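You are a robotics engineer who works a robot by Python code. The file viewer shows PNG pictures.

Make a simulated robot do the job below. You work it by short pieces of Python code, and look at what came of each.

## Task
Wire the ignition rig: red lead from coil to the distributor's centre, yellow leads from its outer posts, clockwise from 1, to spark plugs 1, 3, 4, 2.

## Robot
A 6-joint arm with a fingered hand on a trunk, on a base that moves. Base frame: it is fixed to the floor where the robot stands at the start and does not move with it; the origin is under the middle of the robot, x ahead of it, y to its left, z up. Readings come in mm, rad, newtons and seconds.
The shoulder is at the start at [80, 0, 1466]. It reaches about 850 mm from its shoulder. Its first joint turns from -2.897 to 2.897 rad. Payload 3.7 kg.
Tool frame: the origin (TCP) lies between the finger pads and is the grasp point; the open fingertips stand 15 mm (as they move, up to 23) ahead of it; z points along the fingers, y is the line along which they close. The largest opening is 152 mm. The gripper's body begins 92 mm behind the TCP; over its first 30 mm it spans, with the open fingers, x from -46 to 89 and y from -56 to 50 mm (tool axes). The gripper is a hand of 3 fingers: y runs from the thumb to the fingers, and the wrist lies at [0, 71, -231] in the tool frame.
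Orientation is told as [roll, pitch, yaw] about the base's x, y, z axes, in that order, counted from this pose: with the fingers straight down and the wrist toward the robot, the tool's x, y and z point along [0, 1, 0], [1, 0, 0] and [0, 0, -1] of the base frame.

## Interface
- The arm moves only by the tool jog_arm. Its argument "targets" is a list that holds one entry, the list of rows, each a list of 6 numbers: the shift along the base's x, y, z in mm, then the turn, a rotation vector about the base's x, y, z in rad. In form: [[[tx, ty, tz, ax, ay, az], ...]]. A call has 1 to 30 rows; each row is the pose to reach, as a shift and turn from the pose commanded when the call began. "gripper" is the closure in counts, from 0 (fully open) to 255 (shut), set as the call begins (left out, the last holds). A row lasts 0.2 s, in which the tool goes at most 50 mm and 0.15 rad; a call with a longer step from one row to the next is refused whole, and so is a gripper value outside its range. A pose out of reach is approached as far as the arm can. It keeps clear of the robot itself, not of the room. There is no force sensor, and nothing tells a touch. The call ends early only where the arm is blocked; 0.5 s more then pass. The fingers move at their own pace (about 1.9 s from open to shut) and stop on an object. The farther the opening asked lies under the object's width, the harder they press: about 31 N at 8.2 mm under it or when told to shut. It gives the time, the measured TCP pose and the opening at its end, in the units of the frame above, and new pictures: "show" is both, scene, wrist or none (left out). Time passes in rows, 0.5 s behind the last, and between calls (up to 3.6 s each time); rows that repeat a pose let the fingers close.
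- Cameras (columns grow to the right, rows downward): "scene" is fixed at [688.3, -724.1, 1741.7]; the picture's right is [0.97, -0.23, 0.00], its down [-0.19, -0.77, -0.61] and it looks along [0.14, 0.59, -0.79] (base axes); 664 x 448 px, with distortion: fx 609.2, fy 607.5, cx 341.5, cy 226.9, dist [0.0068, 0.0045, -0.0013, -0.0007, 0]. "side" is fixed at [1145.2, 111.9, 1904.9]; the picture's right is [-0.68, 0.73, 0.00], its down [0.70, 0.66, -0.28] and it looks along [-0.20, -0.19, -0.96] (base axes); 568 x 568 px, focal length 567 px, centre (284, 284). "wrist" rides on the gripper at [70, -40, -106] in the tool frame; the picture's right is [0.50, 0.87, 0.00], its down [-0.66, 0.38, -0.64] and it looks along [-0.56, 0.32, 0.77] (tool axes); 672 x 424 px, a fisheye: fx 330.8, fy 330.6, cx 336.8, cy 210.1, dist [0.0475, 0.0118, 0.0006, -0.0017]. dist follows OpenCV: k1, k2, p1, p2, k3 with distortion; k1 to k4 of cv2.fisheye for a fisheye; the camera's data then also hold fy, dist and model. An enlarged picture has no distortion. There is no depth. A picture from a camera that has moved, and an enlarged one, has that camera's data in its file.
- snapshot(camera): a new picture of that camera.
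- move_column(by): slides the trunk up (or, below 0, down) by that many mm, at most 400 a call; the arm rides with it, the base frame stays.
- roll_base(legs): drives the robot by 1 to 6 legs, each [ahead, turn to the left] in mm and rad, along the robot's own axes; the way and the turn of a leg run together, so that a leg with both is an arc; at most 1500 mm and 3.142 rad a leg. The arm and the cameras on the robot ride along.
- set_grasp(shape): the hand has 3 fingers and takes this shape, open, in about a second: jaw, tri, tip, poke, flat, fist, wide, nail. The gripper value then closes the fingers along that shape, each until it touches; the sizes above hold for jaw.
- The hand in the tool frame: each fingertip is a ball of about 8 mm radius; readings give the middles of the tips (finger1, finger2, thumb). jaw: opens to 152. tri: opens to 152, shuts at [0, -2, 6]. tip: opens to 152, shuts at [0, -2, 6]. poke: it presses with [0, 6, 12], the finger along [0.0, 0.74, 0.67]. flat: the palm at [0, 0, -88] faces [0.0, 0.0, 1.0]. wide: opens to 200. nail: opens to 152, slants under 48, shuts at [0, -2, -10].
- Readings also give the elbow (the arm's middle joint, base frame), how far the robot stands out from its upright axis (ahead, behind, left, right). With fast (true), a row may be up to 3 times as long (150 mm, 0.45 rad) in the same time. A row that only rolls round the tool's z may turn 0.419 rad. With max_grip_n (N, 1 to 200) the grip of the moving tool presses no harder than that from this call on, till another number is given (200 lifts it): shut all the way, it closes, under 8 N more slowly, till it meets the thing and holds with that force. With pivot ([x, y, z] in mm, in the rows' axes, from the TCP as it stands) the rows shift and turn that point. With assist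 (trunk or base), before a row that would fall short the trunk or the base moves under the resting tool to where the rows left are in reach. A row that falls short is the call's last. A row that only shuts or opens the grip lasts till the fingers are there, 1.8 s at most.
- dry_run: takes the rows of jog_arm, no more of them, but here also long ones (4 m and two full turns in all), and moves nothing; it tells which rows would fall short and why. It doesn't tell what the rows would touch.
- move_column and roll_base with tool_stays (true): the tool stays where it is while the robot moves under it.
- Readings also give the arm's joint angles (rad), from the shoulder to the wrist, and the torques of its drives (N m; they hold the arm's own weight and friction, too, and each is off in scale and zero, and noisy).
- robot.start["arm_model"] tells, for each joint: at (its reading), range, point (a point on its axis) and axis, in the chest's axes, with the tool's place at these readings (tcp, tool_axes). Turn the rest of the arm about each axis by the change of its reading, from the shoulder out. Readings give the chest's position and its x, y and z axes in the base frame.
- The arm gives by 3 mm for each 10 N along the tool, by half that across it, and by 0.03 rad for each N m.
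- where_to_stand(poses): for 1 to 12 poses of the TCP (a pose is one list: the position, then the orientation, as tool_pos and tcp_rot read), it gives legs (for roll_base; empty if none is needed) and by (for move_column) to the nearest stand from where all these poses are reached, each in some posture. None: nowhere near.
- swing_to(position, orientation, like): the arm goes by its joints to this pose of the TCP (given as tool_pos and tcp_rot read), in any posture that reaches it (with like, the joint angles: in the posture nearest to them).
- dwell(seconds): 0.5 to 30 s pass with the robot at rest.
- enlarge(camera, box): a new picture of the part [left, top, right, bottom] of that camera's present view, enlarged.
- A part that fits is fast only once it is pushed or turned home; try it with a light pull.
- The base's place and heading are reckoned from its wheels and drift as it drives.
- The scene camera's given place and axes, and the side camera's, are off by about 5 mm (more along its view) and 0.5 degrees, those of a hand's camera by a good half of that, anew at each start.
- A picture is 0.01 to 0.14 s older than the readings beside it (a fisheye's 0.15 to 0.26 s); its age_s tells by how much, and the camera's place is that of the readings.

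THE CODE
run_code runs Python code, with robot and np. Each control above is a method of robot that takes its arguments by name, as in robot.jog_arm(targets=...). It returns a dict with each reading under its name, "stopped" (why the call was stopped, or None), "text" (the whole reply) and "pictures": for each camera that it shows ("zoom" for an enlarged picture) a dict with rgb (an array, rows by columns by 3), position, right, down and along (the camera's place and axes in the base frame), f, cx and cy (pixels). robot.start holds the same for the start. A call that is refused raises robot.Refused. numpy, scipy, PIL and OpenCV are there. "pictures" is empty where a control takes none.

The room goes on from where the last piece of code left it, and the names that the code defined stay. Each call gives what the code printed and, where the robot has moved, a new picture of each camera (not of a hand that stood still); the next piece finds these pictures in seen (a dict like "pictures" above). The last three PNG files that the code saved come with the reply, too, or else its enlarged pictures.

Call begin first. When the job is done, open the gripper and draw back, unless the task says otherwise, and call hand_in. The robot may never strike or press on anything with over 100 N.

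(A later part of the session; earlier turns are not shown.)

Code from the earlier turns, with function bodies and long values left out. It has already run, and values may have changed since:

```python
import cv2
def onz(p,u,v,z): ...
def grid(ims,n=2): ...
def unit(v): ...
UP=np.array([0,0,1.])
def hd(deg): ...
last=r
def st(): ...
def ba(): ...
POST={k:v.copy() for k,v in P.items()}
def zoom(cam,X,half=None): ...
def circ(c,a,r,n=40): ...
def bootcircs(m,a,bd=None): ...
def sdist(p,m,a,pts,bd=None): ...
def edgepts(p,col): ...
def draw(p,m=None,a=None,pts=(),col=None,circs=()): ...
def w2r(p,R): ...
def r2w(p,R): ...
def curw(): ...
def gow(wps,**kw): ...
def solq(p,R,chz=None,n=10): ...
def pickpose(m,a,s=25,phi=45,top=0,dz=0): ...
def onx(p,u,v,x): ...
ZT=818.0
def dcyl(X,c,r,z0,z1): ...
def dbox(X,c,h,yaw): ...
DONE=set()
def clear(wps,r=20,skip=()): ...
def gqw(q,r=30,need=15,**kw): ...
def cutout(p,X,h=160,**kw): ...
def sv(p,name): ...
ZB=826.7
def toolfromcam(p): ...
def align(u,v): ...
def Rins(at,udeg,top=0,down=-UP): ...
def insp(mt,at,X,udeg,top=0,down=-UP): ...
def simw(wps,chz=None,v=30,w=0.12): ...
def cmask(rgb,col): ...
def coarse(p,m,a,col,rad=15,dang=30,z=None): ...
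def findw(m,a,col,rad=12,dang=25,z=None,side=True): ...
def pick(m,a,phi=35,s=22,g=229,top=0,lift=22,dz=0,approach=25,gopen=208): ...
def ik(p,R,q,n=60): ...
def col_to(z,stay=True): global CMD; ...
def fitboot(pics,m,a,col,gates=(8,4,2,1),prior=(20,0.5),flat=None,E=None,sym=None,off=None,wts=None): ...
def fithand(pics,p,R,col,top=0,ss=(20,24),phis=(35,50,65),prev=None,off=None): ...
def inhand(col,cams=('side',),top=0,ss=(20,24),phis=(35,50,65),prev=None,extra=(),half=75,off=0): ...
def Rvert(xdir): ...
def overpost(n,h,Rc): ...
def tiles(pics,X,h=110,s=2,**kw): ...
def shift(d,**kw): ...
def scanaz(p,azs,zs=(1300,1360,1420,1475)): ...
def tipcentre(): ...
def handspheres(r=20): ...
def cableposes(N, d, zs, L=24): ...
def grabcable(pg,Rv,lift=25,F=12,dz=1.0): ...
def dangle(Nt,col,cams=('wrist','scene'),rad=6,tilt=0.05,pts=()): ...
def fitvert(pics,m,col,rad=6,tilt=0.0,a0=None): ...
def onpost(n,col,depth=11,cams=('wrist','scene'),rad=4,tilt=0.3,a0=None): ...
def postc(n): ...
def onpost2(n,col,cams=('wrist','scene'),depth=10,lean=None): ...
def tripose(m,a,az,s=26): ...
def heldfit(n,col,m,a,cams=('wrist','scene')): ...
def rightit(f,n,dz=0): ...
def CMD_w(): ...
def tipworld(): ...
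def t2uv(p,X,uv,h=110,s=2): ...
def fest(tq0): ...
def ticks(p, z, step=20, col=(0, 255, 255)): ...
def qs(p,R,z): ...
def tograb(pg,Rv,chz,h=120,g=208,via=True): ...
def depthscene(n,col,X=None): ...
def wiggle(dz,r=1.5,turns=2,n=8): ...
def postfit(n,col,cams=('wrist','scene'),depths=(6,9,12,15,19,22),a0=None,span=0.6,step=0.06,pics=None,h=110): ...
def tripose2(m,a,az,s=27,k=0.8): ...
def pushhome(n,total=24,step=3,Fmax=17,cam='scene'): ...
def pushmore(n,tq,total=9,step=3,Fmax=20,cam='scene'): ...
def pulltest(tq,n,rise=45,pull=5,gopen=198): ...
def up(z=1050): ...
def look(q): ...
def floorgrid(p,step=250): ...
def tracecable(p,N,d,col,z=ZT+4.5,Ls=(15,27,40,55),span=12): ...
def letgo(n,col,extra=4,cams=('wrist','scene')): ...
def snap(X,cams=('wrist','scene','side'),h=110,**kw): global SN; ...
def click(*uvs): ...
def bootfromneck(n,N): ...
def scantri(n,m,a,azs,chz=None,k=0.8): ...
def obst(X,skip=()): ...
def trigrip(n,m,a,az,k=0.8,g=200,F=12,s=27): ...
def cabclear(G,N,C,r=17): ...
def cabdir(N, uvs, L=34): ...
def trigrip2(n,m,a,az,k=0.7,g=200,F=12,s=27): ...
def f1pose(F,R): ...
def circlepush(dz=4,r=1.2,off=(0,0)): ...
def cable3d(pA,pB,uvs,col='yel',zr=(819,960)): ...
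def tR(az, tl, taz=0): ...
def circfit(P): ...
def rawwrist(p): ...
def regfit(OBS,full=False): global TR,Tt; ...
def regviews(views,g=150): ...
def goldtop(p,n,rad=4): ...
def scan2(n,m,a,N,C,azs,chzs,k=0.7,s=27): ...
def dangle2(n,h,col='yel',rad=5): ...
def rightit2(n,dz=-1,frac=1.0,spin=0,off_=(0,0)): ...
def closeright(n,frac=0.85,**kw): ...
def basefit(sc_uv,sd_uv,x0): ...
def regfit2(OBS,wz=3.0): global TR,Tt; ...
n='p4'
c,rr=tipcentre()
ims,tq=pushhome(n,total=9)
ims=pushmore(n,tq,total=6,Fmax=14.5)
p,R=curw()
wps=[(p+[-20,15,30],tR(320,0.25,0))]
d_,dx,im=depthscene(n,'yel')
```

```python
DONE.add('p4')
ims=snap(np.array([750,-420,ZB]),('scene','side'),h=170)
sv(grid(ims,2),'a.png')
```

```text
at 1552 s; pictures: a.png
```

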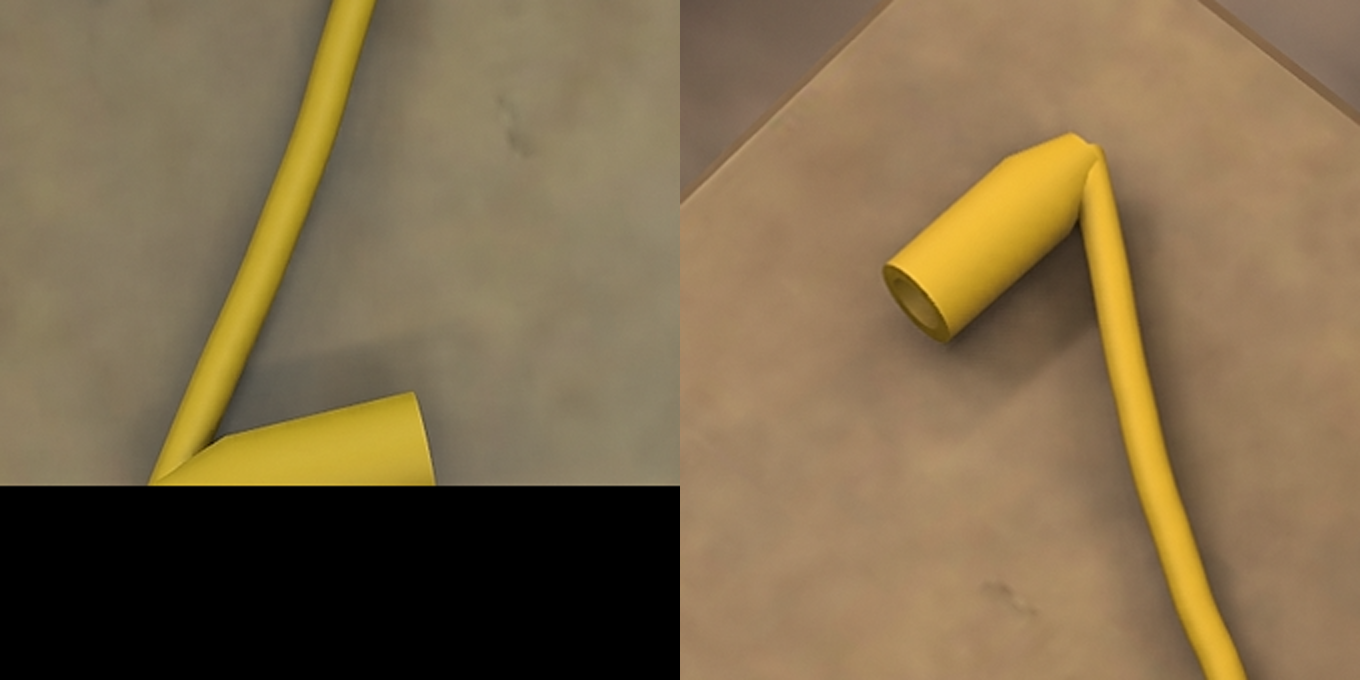

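```python
pics,X,h=SN
def tp(i,uv,z):
    p=pics[i];return onz(p,*t2uv(p,X,(uv[0]%(4*h),uv[1]%(4*h)),h),z)
NB=tp(1,(1088,148),ZB-1);MB=tp(1,(916,303),ZB-1);print(NB,MB)
for pc in pics:
    T=tracecable(pc,NB,hd(57),'yel',Ls=(20,30,41,52,65),span=7);print(T.round(1))
Tc=T;pt=Tc[3];d=unit(Tc[4]-Tc[2]);print(pt,np.degrees(np.arctan2(d[1],d[0])))
CP=cableposes(pt,d,ZT,L=0)
for ex,(p,R) in CP.items():
    S=handspheres(19);P=p+S[:,:3]@R.T
    L=np.array([NB+(MB-NB)*t for t in np.linspace(0.25,1,20)])
    dd=(np.linalg.norm(P[:,None]-L[None],axis=2)-S[:,3:4]-8.5).min()
    print(ex,round(np.degrees(np.arctan2(R[1,0],R[0,0]))%360),'boot clr',round(dd,1),[(z,qs(p,R,z),qs(p+UP*40,R,z)) for z in (1340,1405)])
Nt=np.array([40,-10,9.])
for azb in (20,35,50,60):
    Rc=tR(azb,0.5,azb);P=overpost('s2',-10,Rc)
    print(azb,P[0].round(),clear([P],14,skip=('s2',)),[(z,qs(*P,z)) for z in (1405,1340,1280)])
```

```text
[ 713.81  -439.118  825.7  ] [ 757.24  -439.408  825.7  ]
[[ 713.8 -439.1  822.5]
 [ 726.8 -423.7  822.5]
 [ 732.7 -415.6  822.5]
 [ 739.2 -406.7  822.5]
 [ 745.5 -397.7  822.5]
 [ 752.5 -386.7  822.5]]
[[ 713.8 -439.1  822.5]
 [ 725.8 -423.   822.5]
 [ 731.8 -415.1  822.5]
 [ 738.1 -406.   822.5]
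 [ 744.3 -397.   822.5]
 [ 751.5 -386.1  822.5]]
[ 738.078 -406.015  822.5  ] 55.310067882032534
0 235 boot clr 3.2 [(1340, [(0.17, 2.83)], []), (1405, [(0.23, 2.77)], [(0.2, 2.81)])]
-60 175 boot clr -7.3 [(1340, [(0.61, -2.26)], [(0.49, -2.33)]), (1405, [(0.81, -2.12)], [(0.69, -2.21)])]
60 295 boot clr -7.3 [(1340, [(0.34, 1.79)], [(0.23, 1.88)]), (1405, [(0.54, 1.63)], [(0.41, 1.73)])]
120 355 boot clr 3.2 [(1340, [], []), (1405, [(0.2, 0.67)], [])]
180 55 boot clr -7.3 [(1340, [], []), (1405, [], [])]
240 115 boot clr 3.2 [(1340, [(0.07, -1.34)], []), (1405, [(0.29, -1.16)], [(0.15, -1.27)])]
20 [1016. -216.  928.] [(29.8, 's3'), (37.0, 'block'), (64.6, 's1')] [(1405, []), (1340, [(0.17, 0.7)]), (1280, [(0.02, 0.87)])]
35 [1023. -224.  928.] [(22.7, 's3'), (36.3, 'block'), (66.3, 's4')] [(1405, []), (1340, []), (1280, [])]
50 [1032. -230.  928.] [(8.2, 's3'), (36.3, 'block'), (40.3, 's4')] [(1405, []), (1340, []), (1280, [])]
60 [1038. -232.  928.] [(-2.2, 's3'), (25.9, 's4'), (36.3, 'block')] [(1405, []), (1340, []), (1280, [])]
at 1552 s; pictures: none, as the robot has not moved
```

```python
print([(j['range']) for j in robot.start['arm_model']['joints']] if 'joints' in robot.start['arm_model'] else robot.start['arm_model'])
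for azb in (10,25,40):
  for tl,dt in ((0.35,0),(0.45,-25),(0.45,0),(0.45,25),(0.55,-25)):
    Rc=tR(azb,tl,azb+dt);P=overpost('s2',-10,Rc)
    print(azb,tl,dt,clear([P],14,skip=('s2',))[:1],[(z,qs(*P,z)) for z in (1380,1340,1300)])
Nt=np.array([24,-31,9.5])
for azb in (10,25,40,50):
    Rc=tR(azb-60,0.5,azb);P=overpost('s2',-10,Rc)
    print('ex-60',azb,clear([P],14,skip=('s2',))[:1],[(z,qs(*P,z)) for z in (1405,1340,1300)])
```

```text
{'at': [-0.7299, 0.60406, 0.0, 0.89797, 0.4934, -2.0101, 0.82572], 'range': [[-2.86234, 2.86234], [-1.15192, 2.16421], [0.0, 0.0], [0.03491, 2.56563], [-2.86234, 2.86234], [-2.00713, 0.95993], [-3.00197, 3.00197]], 'point': [[80.0, -0.2, 98.3], [80.0, -0.2, 0.1], [123.3, 38.6, -84.2], [245.9, 148.4, -260.9], [306.4, 202.5, -301.6], [438.7, 320.9, -313.9], [393.7, 320.9, -367.5]], 'axis': [[0.0, 0.0001, -1.0], [0.6668, -0.7452, -0.0001], [0.0, 0.0, 0.0], [0.6668, -0.7452, -0.0001], [0.7434, 0.6653, -0.0686], [0.5631, -0.678, -0.4725], [-0.6428, 0.0001, -0.7661]], 'slides': [False, False, False, False, False, False, False], 'tcp': [368.0, 320.9, -544.4], 'tool_axes': [[0.0, 1.0, 0.0001], [1.0, 0.0, 0.0], [0.0, 0.0001, -1.0]]}
10 0.35 0 [(35.7, 's3')] [(1380, [(0.29, 0.9)]), (1340, [(0.17, 1.01)]), (1300, [(0.08, 1.11)])]
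10 0.45 -25 [(37.3, 's3')] [(1380, [(0.31, 0.98)]), (1340, [(0.2, 1.06)]), (1300, [(0.11, 1.14)])]
10 0.45 0 [(35.0, 's3')] [(1380, [(0.31, 0.85)]), (1340, [(0.2, 0.97)]), (1300, [(0.11, 1.07)])]
10 0.45 25 [(31.1, 's3')] [(1380, []), (1340, [(0.23, 0.8)]), (1300, [(0.11, 0.97)])]
10 0.55 -25 [(36.8, 's3')] [(1380, [(0.37, 0.94)]), (1340, [(0.26, 1.02)]), (1300, [(0.16, 1.1)])]
25 0.35 0 [(28.7, 's3')] [(1380, []), (1340, []), (1300, [(0.06, 0.72)])]
25 0.45 -25 [(29.7, 's3')] [(1380, [(0.24, 0.66)]), (1340, [(0.12, 0.75)]), (1300, [(0.02, 0.83)])]
25 0.45 0 [(27.9, 's3')] [(1380, []), (1340, [(0.2, 0.56)]), (1300, [(0.05, 0.71)])]
25 0.45 25 [(25.1, 's3')] [(1380, []), (1340, []), (1300, [])]
25 0.55 -25 [(29.3, 's3')] [(1380, [(0.27, 0.62)]), (1340, [(0.16, 0.71)]), (1300, [(0.06, 0.8)])]
40 0.35 0 [(20.2, 's3')] [(1380, []), (1340, []), (1300, [])]
40 0.45 -25 [(19.4, 's3')] [(1380, []), (1340, [(0.16, 0.36)]), (1300, [])]
40 0.45 0 [(18.6, 's3')] [(1380, []), (1340, []), (1300, [])]
40 0.45 25 [(19.0, 's3')] [(1380, []), (1340, []), (1300, [])]
40 0.55 -25 [(17.4, 's3')] [(1380, [(0.32, 0.21)]), (1340, [(0.14, 0.35)]), (1300, [(0.01, 0.45)])]
ex-60 10 [(40.1, 'block')] [(1405, [(0.94, 1.66)]), (1340, [(0.81, 1.87)]), (1300, [(0.73, 1.99)])]
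ex-60 25 [(29.1, 's3')] [(1405, [(0.7, 1.36)]), (1340, []), (1300, [(0.53, 1.73)])]
ex-60 40 [(17.2, 's3')] [(1405, []), (1340, [(0.42, 1.28)]), (1300, [(0.35, 1.43)])]
ex-60 50 [(11.1, 's3')] [(1405, []), (1340, []), (1300, [])]
at 1552 s; pictures: none, as the robot has not moved
```

```python
pg,Rv=CP[0]
p,R=curw()
wps=[(np.array([930,-120,1020.]),tR(305,0.3,350)),(np.array([830,-300,980.]),tR(270,0.3,330)),(np.array([760,-390,910.]),tR(243,0.12,320)),(pg+UP*34,Rv)]
print(simw(wps))
gow(wps,v=20,w=0.1,hold=3,gripper=213);st()
pz=zoom('wrist',pt+np.array([-8,-15,0]),half=110)
T=tracecable(pz,NB,hd(55),'yel',Ls=(20,30,41,52,65),span=9);print(T.round(1))
sv(draw(pz,pts=list(Tc)+[NB,MB]),'a.png')
```

```text
((True, 0.20383878950104695, array([ 0.962,  0.227,  0.   ,  1.526,  0.222, -1.089,  2.798])), [(34.0, 'table'), (53.2, 'c'), (57.1, 'p4')])
pos [730.6, -316.9, 869.0] rot [0.002, -0.003, 2.507] gap 25.2 tips [[18.0, 9.8, 5.6], [-17.7, 10.7, 5.7], [0.2, -20.9, 6.3]]
  q [0.958, 0.23, 0.0, 1.531, 0.216, -1.098, 2.803] tq [0.07, 8.21, -0.47, 5.37, -0.07, 0.92, 0.03] chest [373.7, 26.6, 1408.6] base [368.3, 24.0, 0.016] elbow [520.4, -62.6, 1084.9]
[[ 713.8 -439.1  822.5]
 [ 725.9 -423.2  822.5]
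 [ 731.7 -415.   822.5]
 [ 738.2 -406.1  822.5]
 [ 744.5 -397.1  822.5]
 [ 750.  -385.1  822.5]]
at 1559 s; pictures: scene, wrist, side, a.png
```

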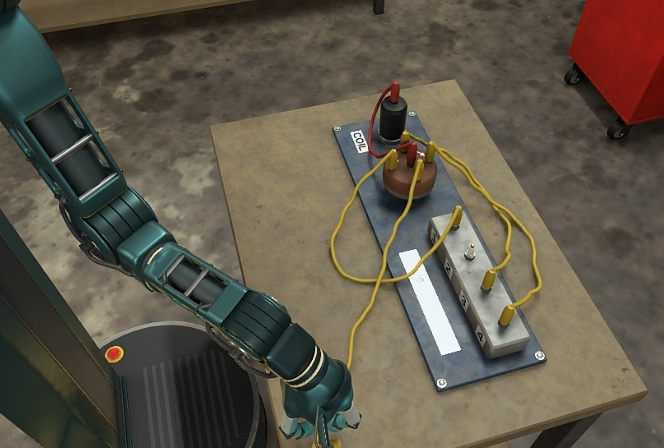

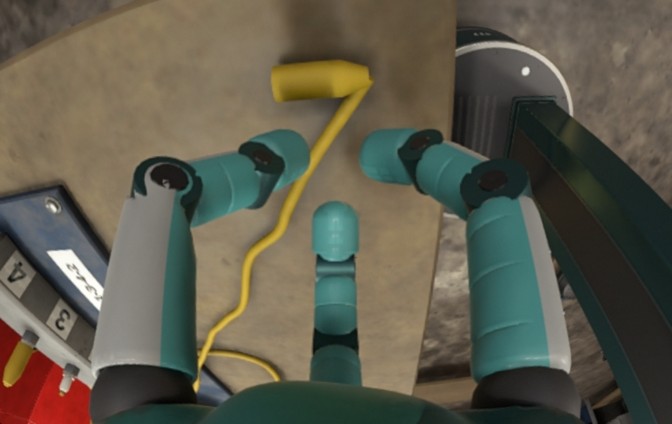

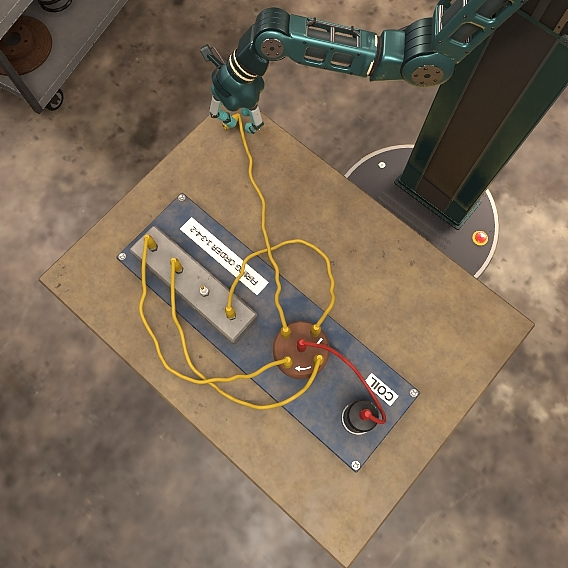

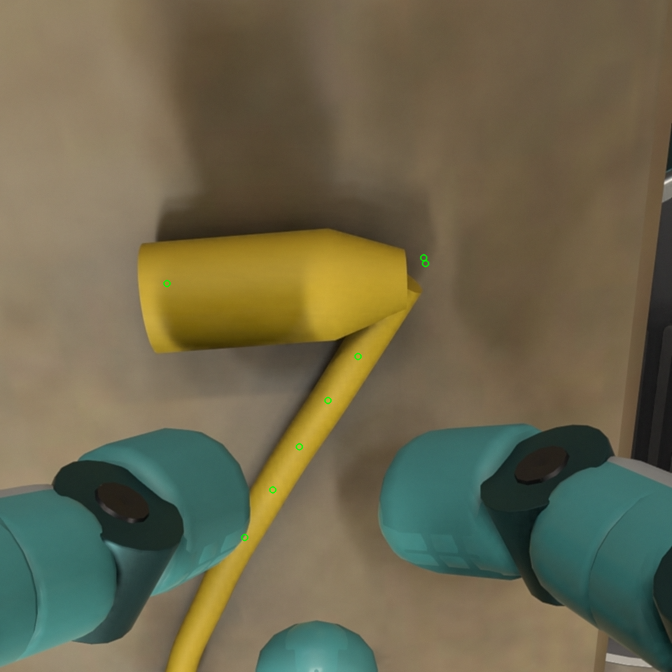

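```python
d=unit(T[4]-T[2]);pt=T[3]+d*4
pg,Rv=cableposes(pt,d,ZT,L=0)[0]
gow([(pg+d*4+UP*20,Rv),(pg+d*3+UP*7,Rv)],v=6,hold=1,usecmd=True)
gow([(pg+UP*4,Rv)],v=2,hold=2,usecmd=True);print(curw()[0]-pg)
i1=snap(pt-d*12,('wrist',),h=150)
gow((pg+UP*0.8,Rv),v=2,hold=1,usecmd=True);print(curw()[0]-pg)
gow((pg+UP*0.8,Rv),hold=4,usecmd=True,gripper=255,max_grip_n=12);st()
gow((pg+UP*14+d*2,Rv),v=4,hold=2,usecmd=True);st()
i1+=snap(pt-d*12+UP*10,('wrist',),h=150)
gow((pg+UP*50+d*14,Rvert(hd(240))),v=5,hold=3,usecmd=True);st()
i2=snap(pt-d*10+UP*35,('wrist','scene'),h=150)
sv(grid(i1+i2,2),'a.png')
```

```text
[-0.715 -0.917  4.394]
[ 0.099 -1.394  3.494]
pos [734.4, -315.5, 837.1] rot [-0.001, 0.0, 2.491] gap 2.6 tips [[9.6, 7.1, 6.8], [-10.7, 6.5, 7.3], [-0.1, -11.3, 7.0]]
  q [0.948, 0.23, 0.0, 1.41, 0.213, -0.972, 2.805] tq [-0.02, 6.77, -0.42, 4.14, -0.2, 0.7, -0.02] chest [373.5, 26.7, 1408.6] base [368.3, 24.0, 0.016] elbow [518.3, -60.9, 1082.3]
pos [733.8, -312.7, 847.0] rot [0.002, -0.003, 2.491] gap 2.2 tips [[9.6, 7.1, 6.8], [-10.7, 6.5, 7.3], [-0.1, -11.3, 7.0]]
  q [0.941, 0.223, 0.0, 1.457, 0.202, -1.014, 2.822] tq [-0.02, 8.33, -0.56, 4.79, -0.01, 1.02, 0.09] chest [373.7, 26.3, 1408.6] base [368.3, 24.0, 0.016] elbow [521.2, -60.4, 1085.3]
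pos [741.6, -303.8, 883.4] rot [0.005, -0.001, 2.58] gap 2.2 tips [[9.6, 7.1, 6.8], [-10.7, 6.5, 7.3], [-0.1, -11.3, 7.0]]
  q [0.925, 0.225, 0.0, 1.595, 0.234, -1.162, 2.775] tq [-0.17, 8.42, -0.61, 4.71, 0.16, 0.94, 0.12] chest [373.6, 26.3, 1408.6] base [368.3, 24.0, 0.016] elbow [520.9, -61.0, 1084.1]
at 1568 s; pictures: scene, wrist, side, a.png
```

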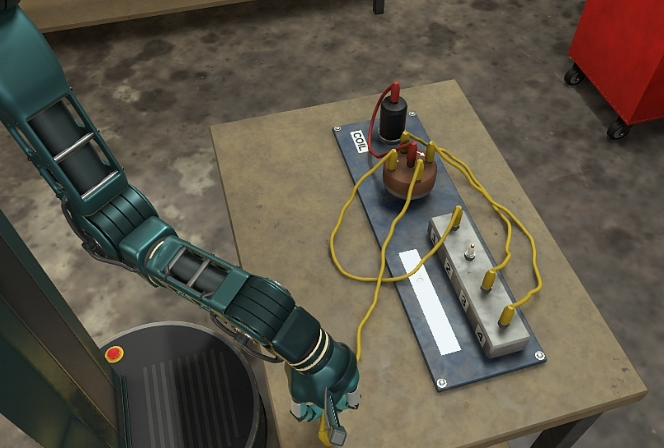

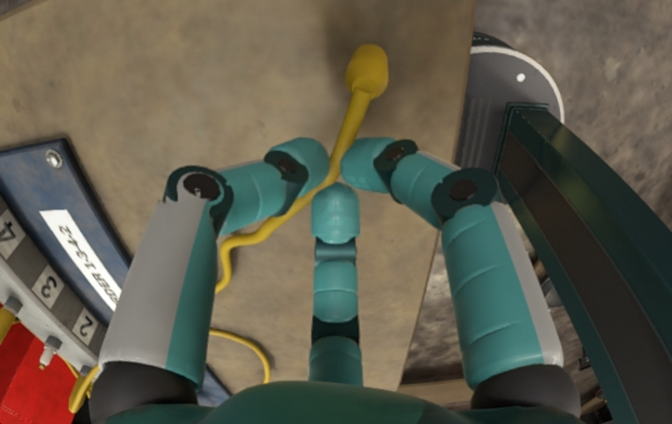

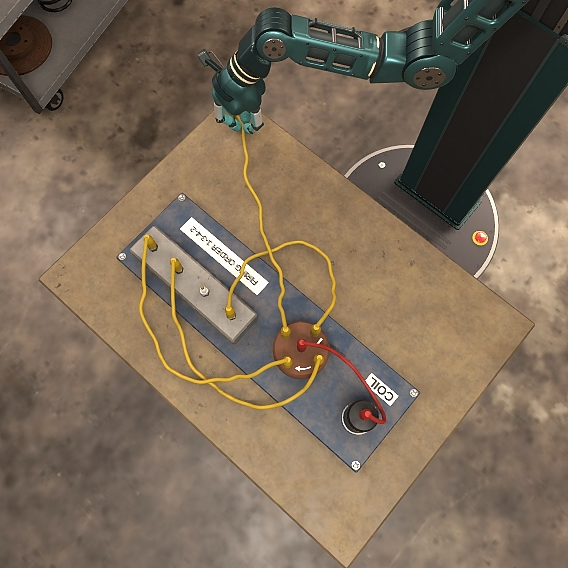

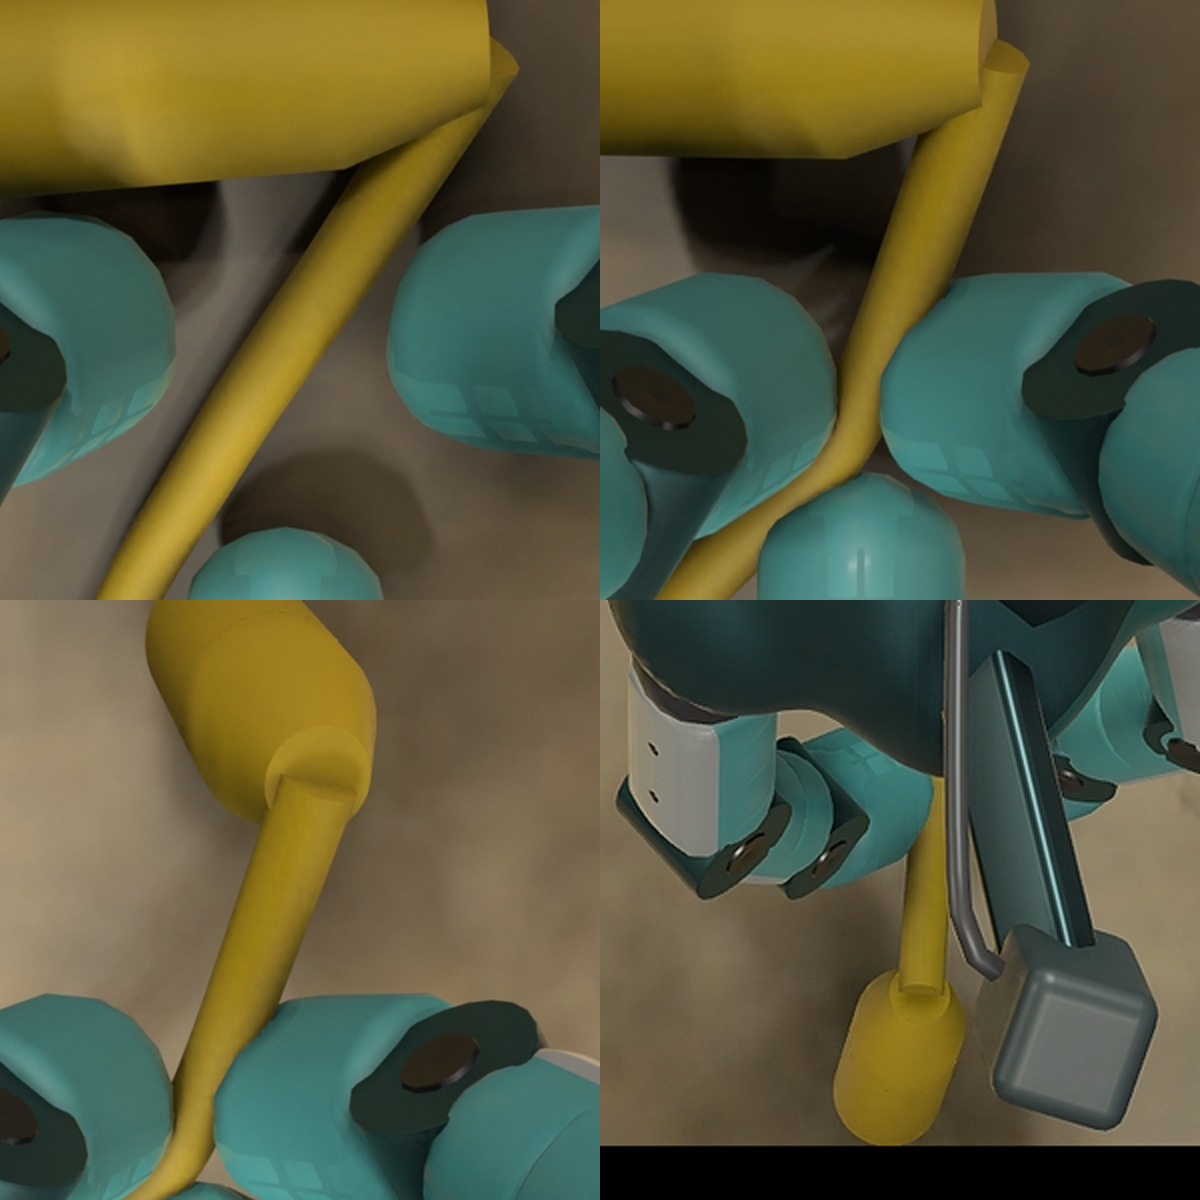

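```python
n='s2';Nt=np.array([40,-10,9.])
Rc=tR(20,0.52,358)
wps=[(np.array([770,-392,895.]),tR(262,0.1,280)),(np.array([825,-372,910.]),tR(298,0.25,300)),(np.array([900,-325,935.]),tR(338,0.4,335))]
wps2=[(np.array([965,-262,975.]),tR(5,0.5,352)),overpost(n,40,Rc),overpost(n,-12,Rc)]
col_to(1385)
print(simw(wps+wps2))
gow(wps,v=10,w=0.08,hold=3);st()
```

```text
((True, 0.1509918221055595, array([ 0.462,  0.737,  0.   ,  0.914,  0.671, -1.695,  0.705])), [(24.9, 's2'), (30.5, 's3'), (39.0, 'block')])
pos [896.3, -242.2, 933.8] rot [0.398, -0.021, -1.981] gap 2.1 tips [[9.6, 7.1, 6.8], [-8.7, 5.0, 7.9], [0.4, -11.5, 8.1]]
  q [0.742, 0.478, 0.0, 1.421, 0.773, -1.719, 1.3] tq [-0.23, 10.72, -0.65, 4.77, 0.4, 0.68, -0.03] chest [370.6, 24.6, 1384.8] base [368.3, 24.0, 0.016] elbow [593.4, -93.9, 1101.5]
at 1578 s; pictures: scene, wrist, side
```

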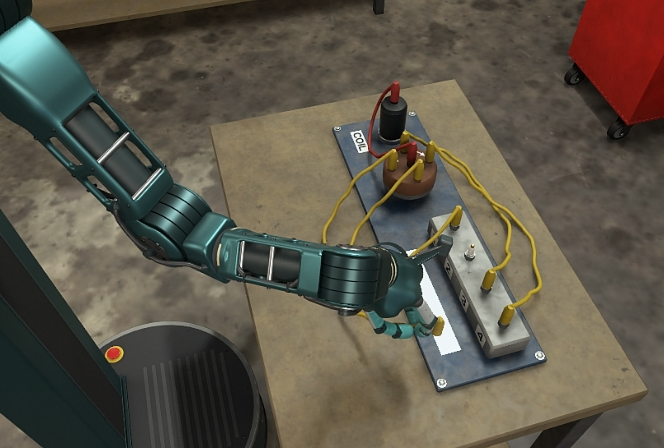

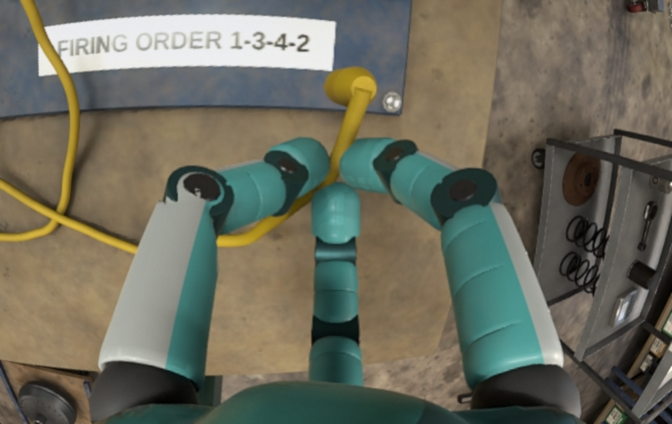

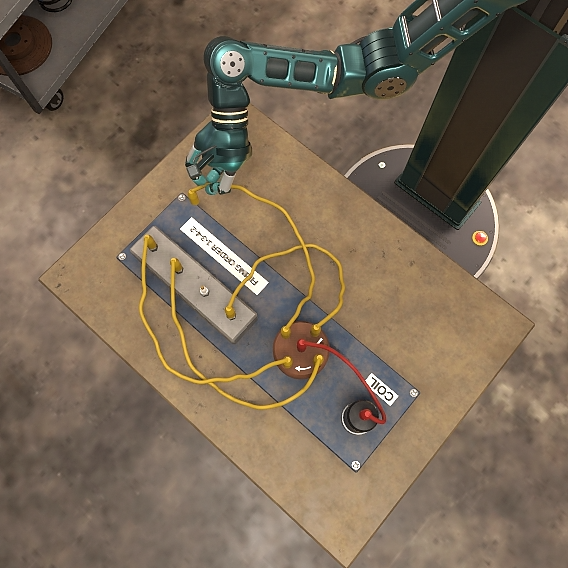

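```python
gow(wps2[:2]+[overpost(n,25,Rc)],v=8,w=0.06,hold=2,usecmd=True);st()
robot.dwell(seconds=4)
Nt2,N,f,ims=dangle(Nt,'yel',cams=('wrist','side'),rad=9,tilt=0.0,pts=[POST[n]])
print(f[0]-POST[n])
ims+=tiles([zoom('scene',POST[n]+UP*25)],POST[n]+UP*25,m=f[0],a=f[1],pts=[POST[n]])
sv(grid(ims,3),'a.png')
```

```text
pos [1013.3, -136.8, 963.9] rot [0.487, -0.186, -1.291] gap 2.0 tips [[8.7, 4.9, 7.5], [-8.7, 5.0, 7.9], [0.4, -11.5, 8.1]]
  q [0.468, 0.735, 0.0, 1.052, 0.688, -1.81, 0.784] tq [-0.03, 12.05, -0.33, 4.92, 0.44, 0.36, 0.03] chest [370.8, 24.7, 1384.9] base [368.3, 24.0, 0.016] elbow [682.1, -84.4, 1157.2]
mouth [1045.91  -192.021  935.025] axis [-0. -0. -1.] inl [70, 87] Nt [ 40.557 -11.321   4.327]
[-3.417  1.275 28.057]
at 1591 s; pictures: scene, wrist, side, a.png
```

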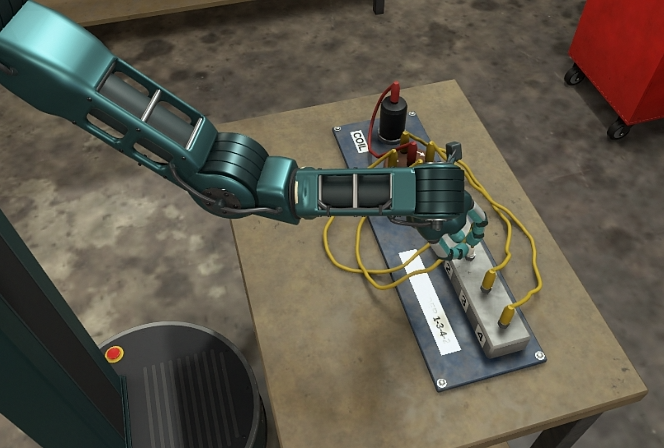

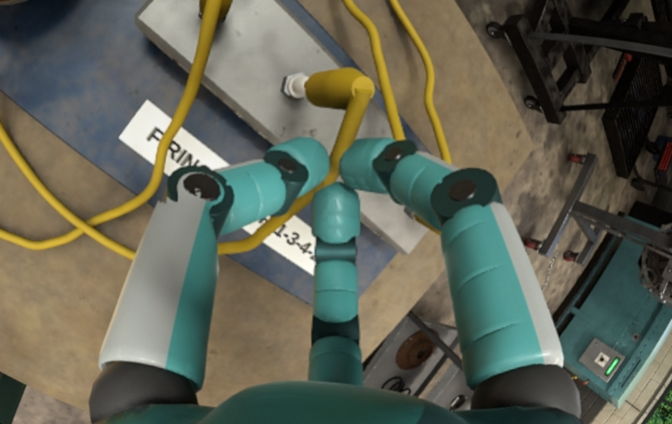

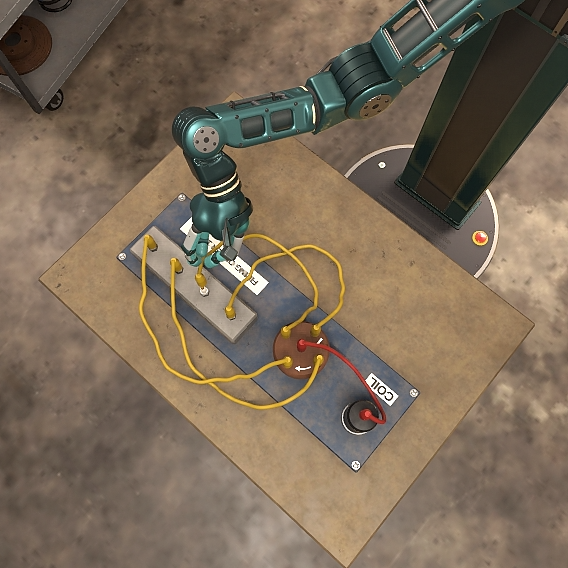

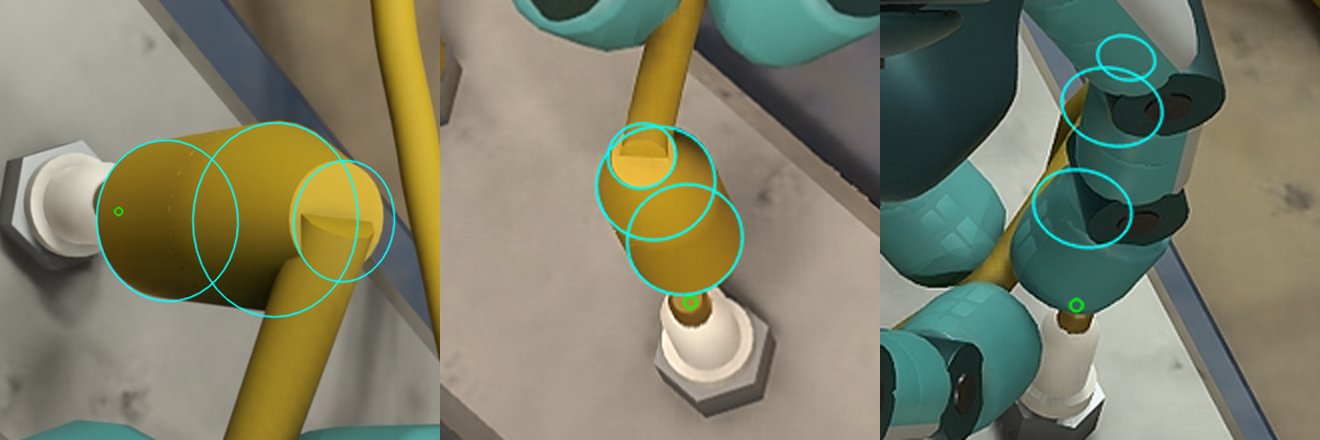

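```python
Nt=Nt2
shift([3.4,-1.3,-21],v=4);robot.dwell(seconds=3)
Nt2,N,f,ims=dangle(Nt,'yel',cams=('wrist','side'),rad=5,tilt=0.0,pts=[POST[n]])
print(f[0]-POST[n]);st()
sv(grid([cv2.resize(i,None,fx=1.5,fy=1.5) for i in ims],2),'a.png')
```

```text
mouth [1050.149 -191.789  916.278] axis [-0. -0. -1.] inl [71, 89] Nt [ 40.834 -11.191   4.15 ]
[0.822 1.507 9.309]
pos [1018.2, -136.4, 943.9] rot [0.487, -0.186, -1.293] gap 2.0 tips [[8.7, 4.9, 7.5], [-8.7, 5.0, 7.9], [0.4, -11.5, 8.1]]
  q [0.464, 0.747, 0.0, 0.956, 0.675, -1.742, 0.731] tq [0.17, 13.14, -0.66, 4.55, 0.38, 0.43, -0.06] chest [370.7, 24.9, 1384.8] base [368.3, 24.0, 0.016] elbow [685.2, -79.9, 1157.3]
at 1596 s; pictures: scene, wrist, side, a.png
```

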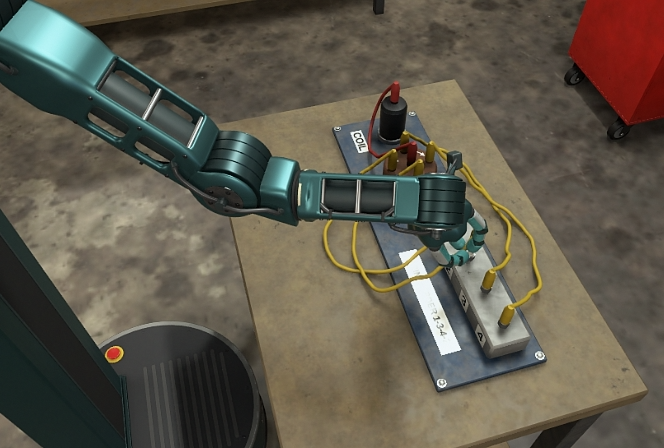

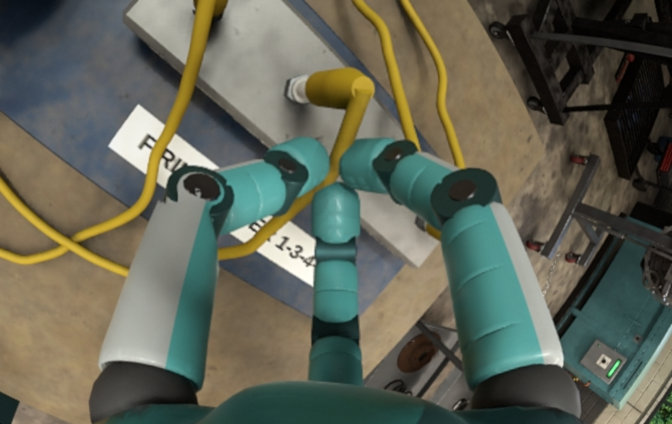

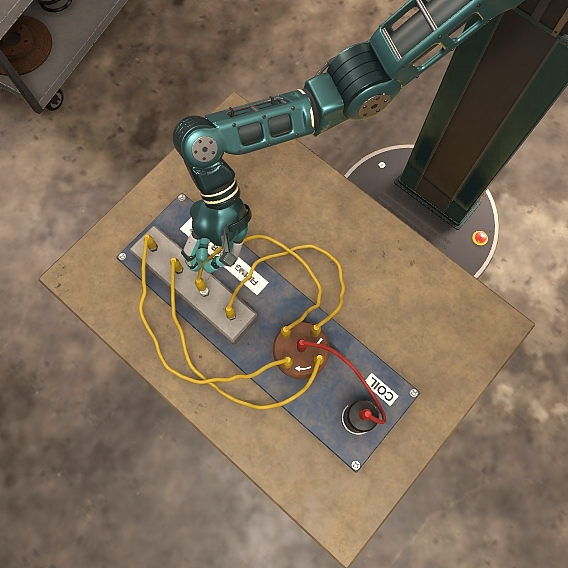

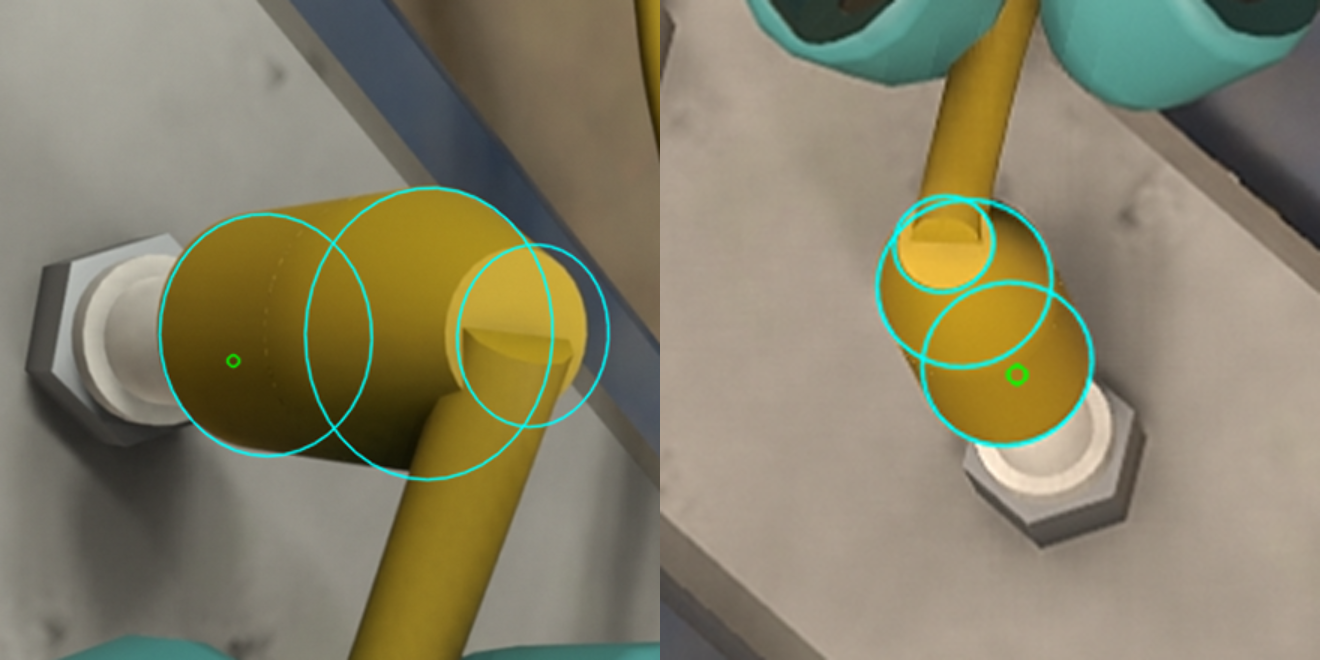

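```python
shift([-0.7,-1.1,-3],v=1.5);robot.dwell(seconds=2)
Nt2,N,f,i0=dangle(Nt,'yel',cams=('wrist','side'),rad=4,tilt=0.0,pts=[POST[n]]);o=f[0]-POST[n];print(o)
cx=np.clip(-o[:2]*0.5,-0.7,0.7)
shift([cx[0],cx[1],-8],v=1.5);robot.dwell(seconds=1)
Nt2,N,f,i1=dangle(Nt,'yel',cams=('wrist','side'),rad=4,tilt=0.0,pts=[POST[n]]);print(f[0]-POST[n])
sv(grid(i0+i1,2),'a.png')
```

```text
mouth [1049.965 -193.297  912.1  ] axis [-0. -0. -1.] inl [43, 91] Nt [ 41.686 -10.564   2.628]
[ 0.637 -0.001  5.131]
mouth [1049.396 -193.276  900.223] axis [-0. -0. -1.] inl [46, 72] Nt [ 40.332 -12.138   6.233]
[ 0.069  0.02  -6.746]
at 1602 s; pictures: scene, wrist, side, a.png
```

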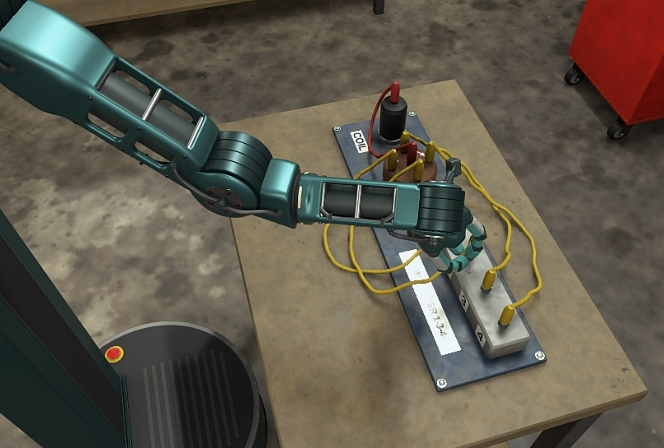

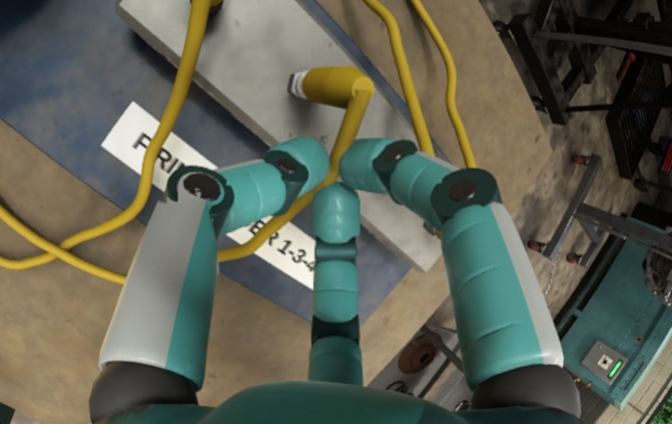

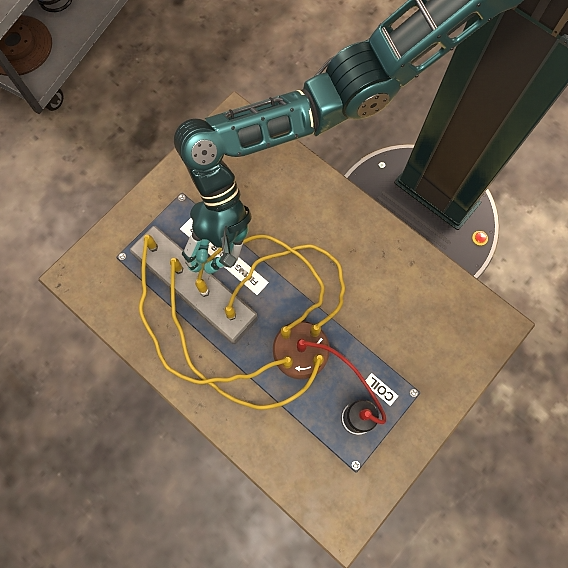

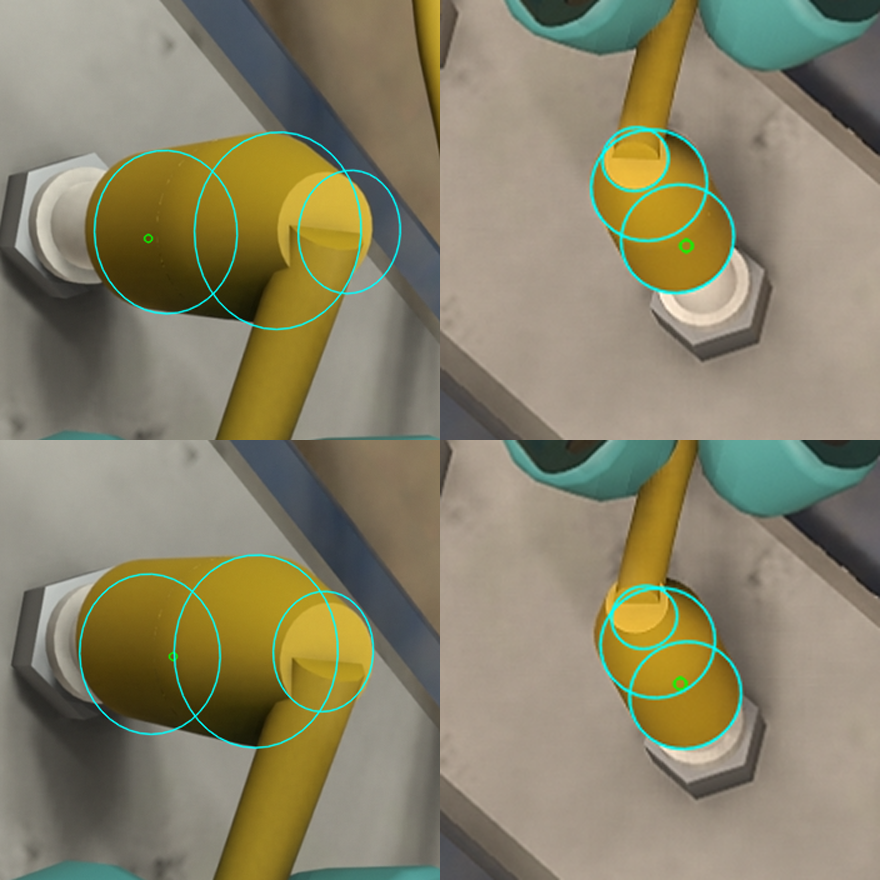

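```python
circlepush(4,1.2,off=(1.0,0.4))
Nt2,N,f,i0=dangle(Nt2,'yel',cams=('wrist','side'),rad=4,tilt=0.1,pts=[POST[n]]);print(f[0]-POST[n],N-POST[n]);st()
sv(grid([cv2.resize(i,None,fx=1.4,fy=1.4) for i in i0],2),'a.png')
```

```text
mouth [1050.142 -191.999  901.48 ] axis [ 0.03   0.06  -0.998] inl [109, 49] Nt [ 39.93  -10.103   3.387]
[ 0.815  1.297 -5.489] [-0.457 -1.253 36.915]
pos [1018.5, -139.2, 929.2] rot [0.489, -0.187, -1.292] gap 1.8 tips [[8.7, 4.9, 7.5], [-8.7, 5.0, 7.9], [0.4, -11.5, 8.1]]
  q [0.469, 0.752, 0.0, 0.885, 0.67, -1.691, 0.688] tq [-0.1, 12.38, -0.38, 4.77, 0.34, 0.1, 0.07] chest [370.6, 24.8, 1384.9] base [368.3, 24.0, 0.016] elbow [686.2, -83.4, 1161.4]
at 1605 s; pictures: scene, wrist, side, a.png
```

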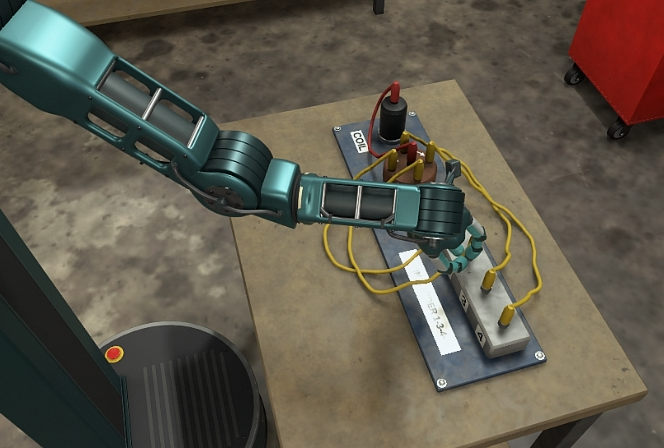

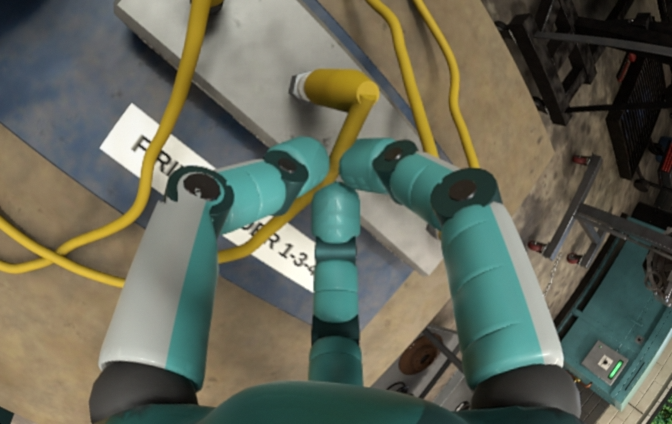

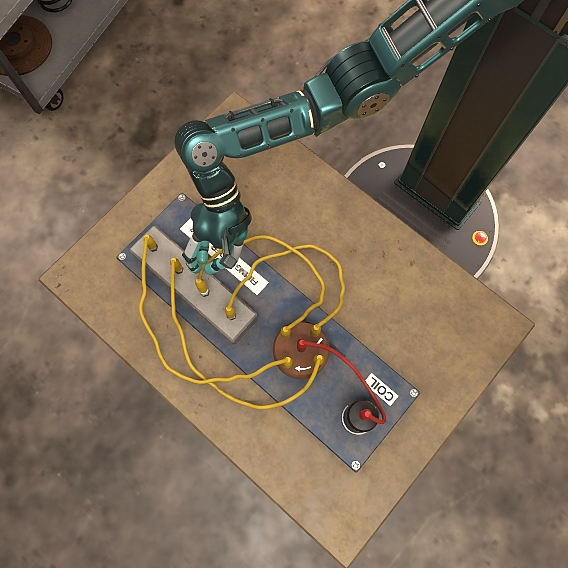

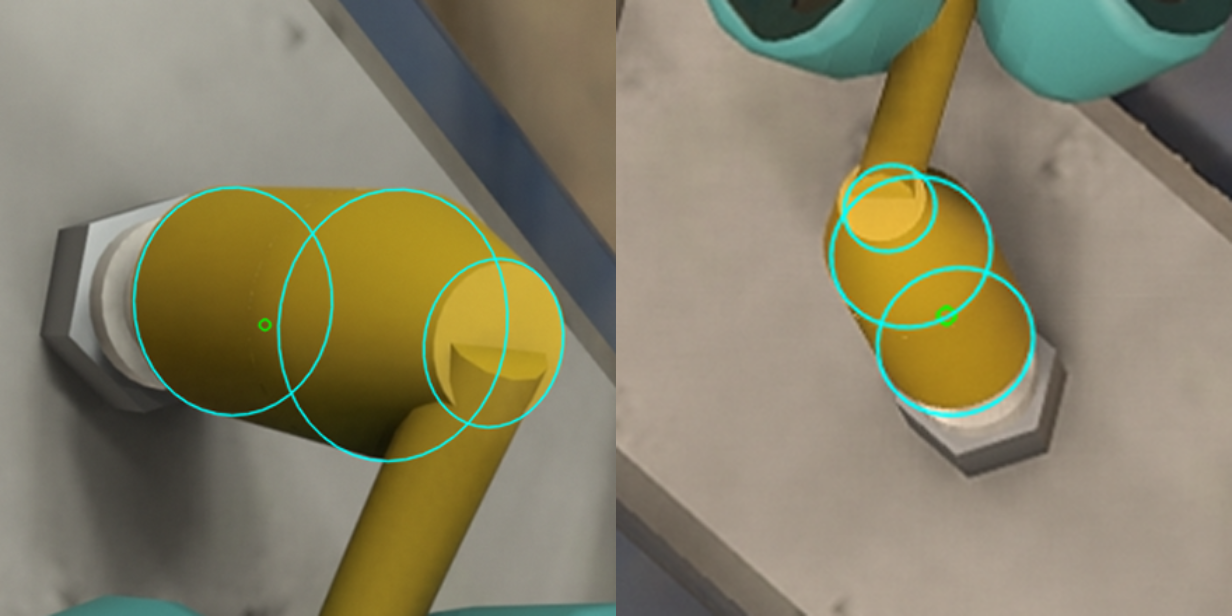

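```python
shift([0.5,3.0,0],v=1)
i1=snap(POST[n]+UP*10,('wrist','side'),h=110,m=POST[n]-UP*7,a=-UP,pts=[POST[n]])
circlepush(1.5,1.3)
i1+=snap(POST[n]+UP*10,('wrist','side'),h=110,m=POST[n]-UP*7,a=-UP,pts=[POST[n]]);st()
sv(grid(i1,2),'a.png')
```

```text
pos [1020.8, -136.1, 926.9] rot [0.489, -0.187, -1.292] gap 1.8 tips [[8.7, 4.9, 7.5], [-8.7, 5.0, 7.9], [0.4, -11.5, 8.1]]
  q [0.463, 0.754, 0.0, 0.881, 0.67, -1.684, 0.691] tq [-0.09, 11.89, -0.61, 4.69, 0.31, 0.24, 0.06] chest [370.5, 24.8, 1384.9] base [368.3, 24.0, 0.016] elbow [683.3, -82.0, 1158.7]
at 1608 s; pictures: scene, wrist, side, a.png
```

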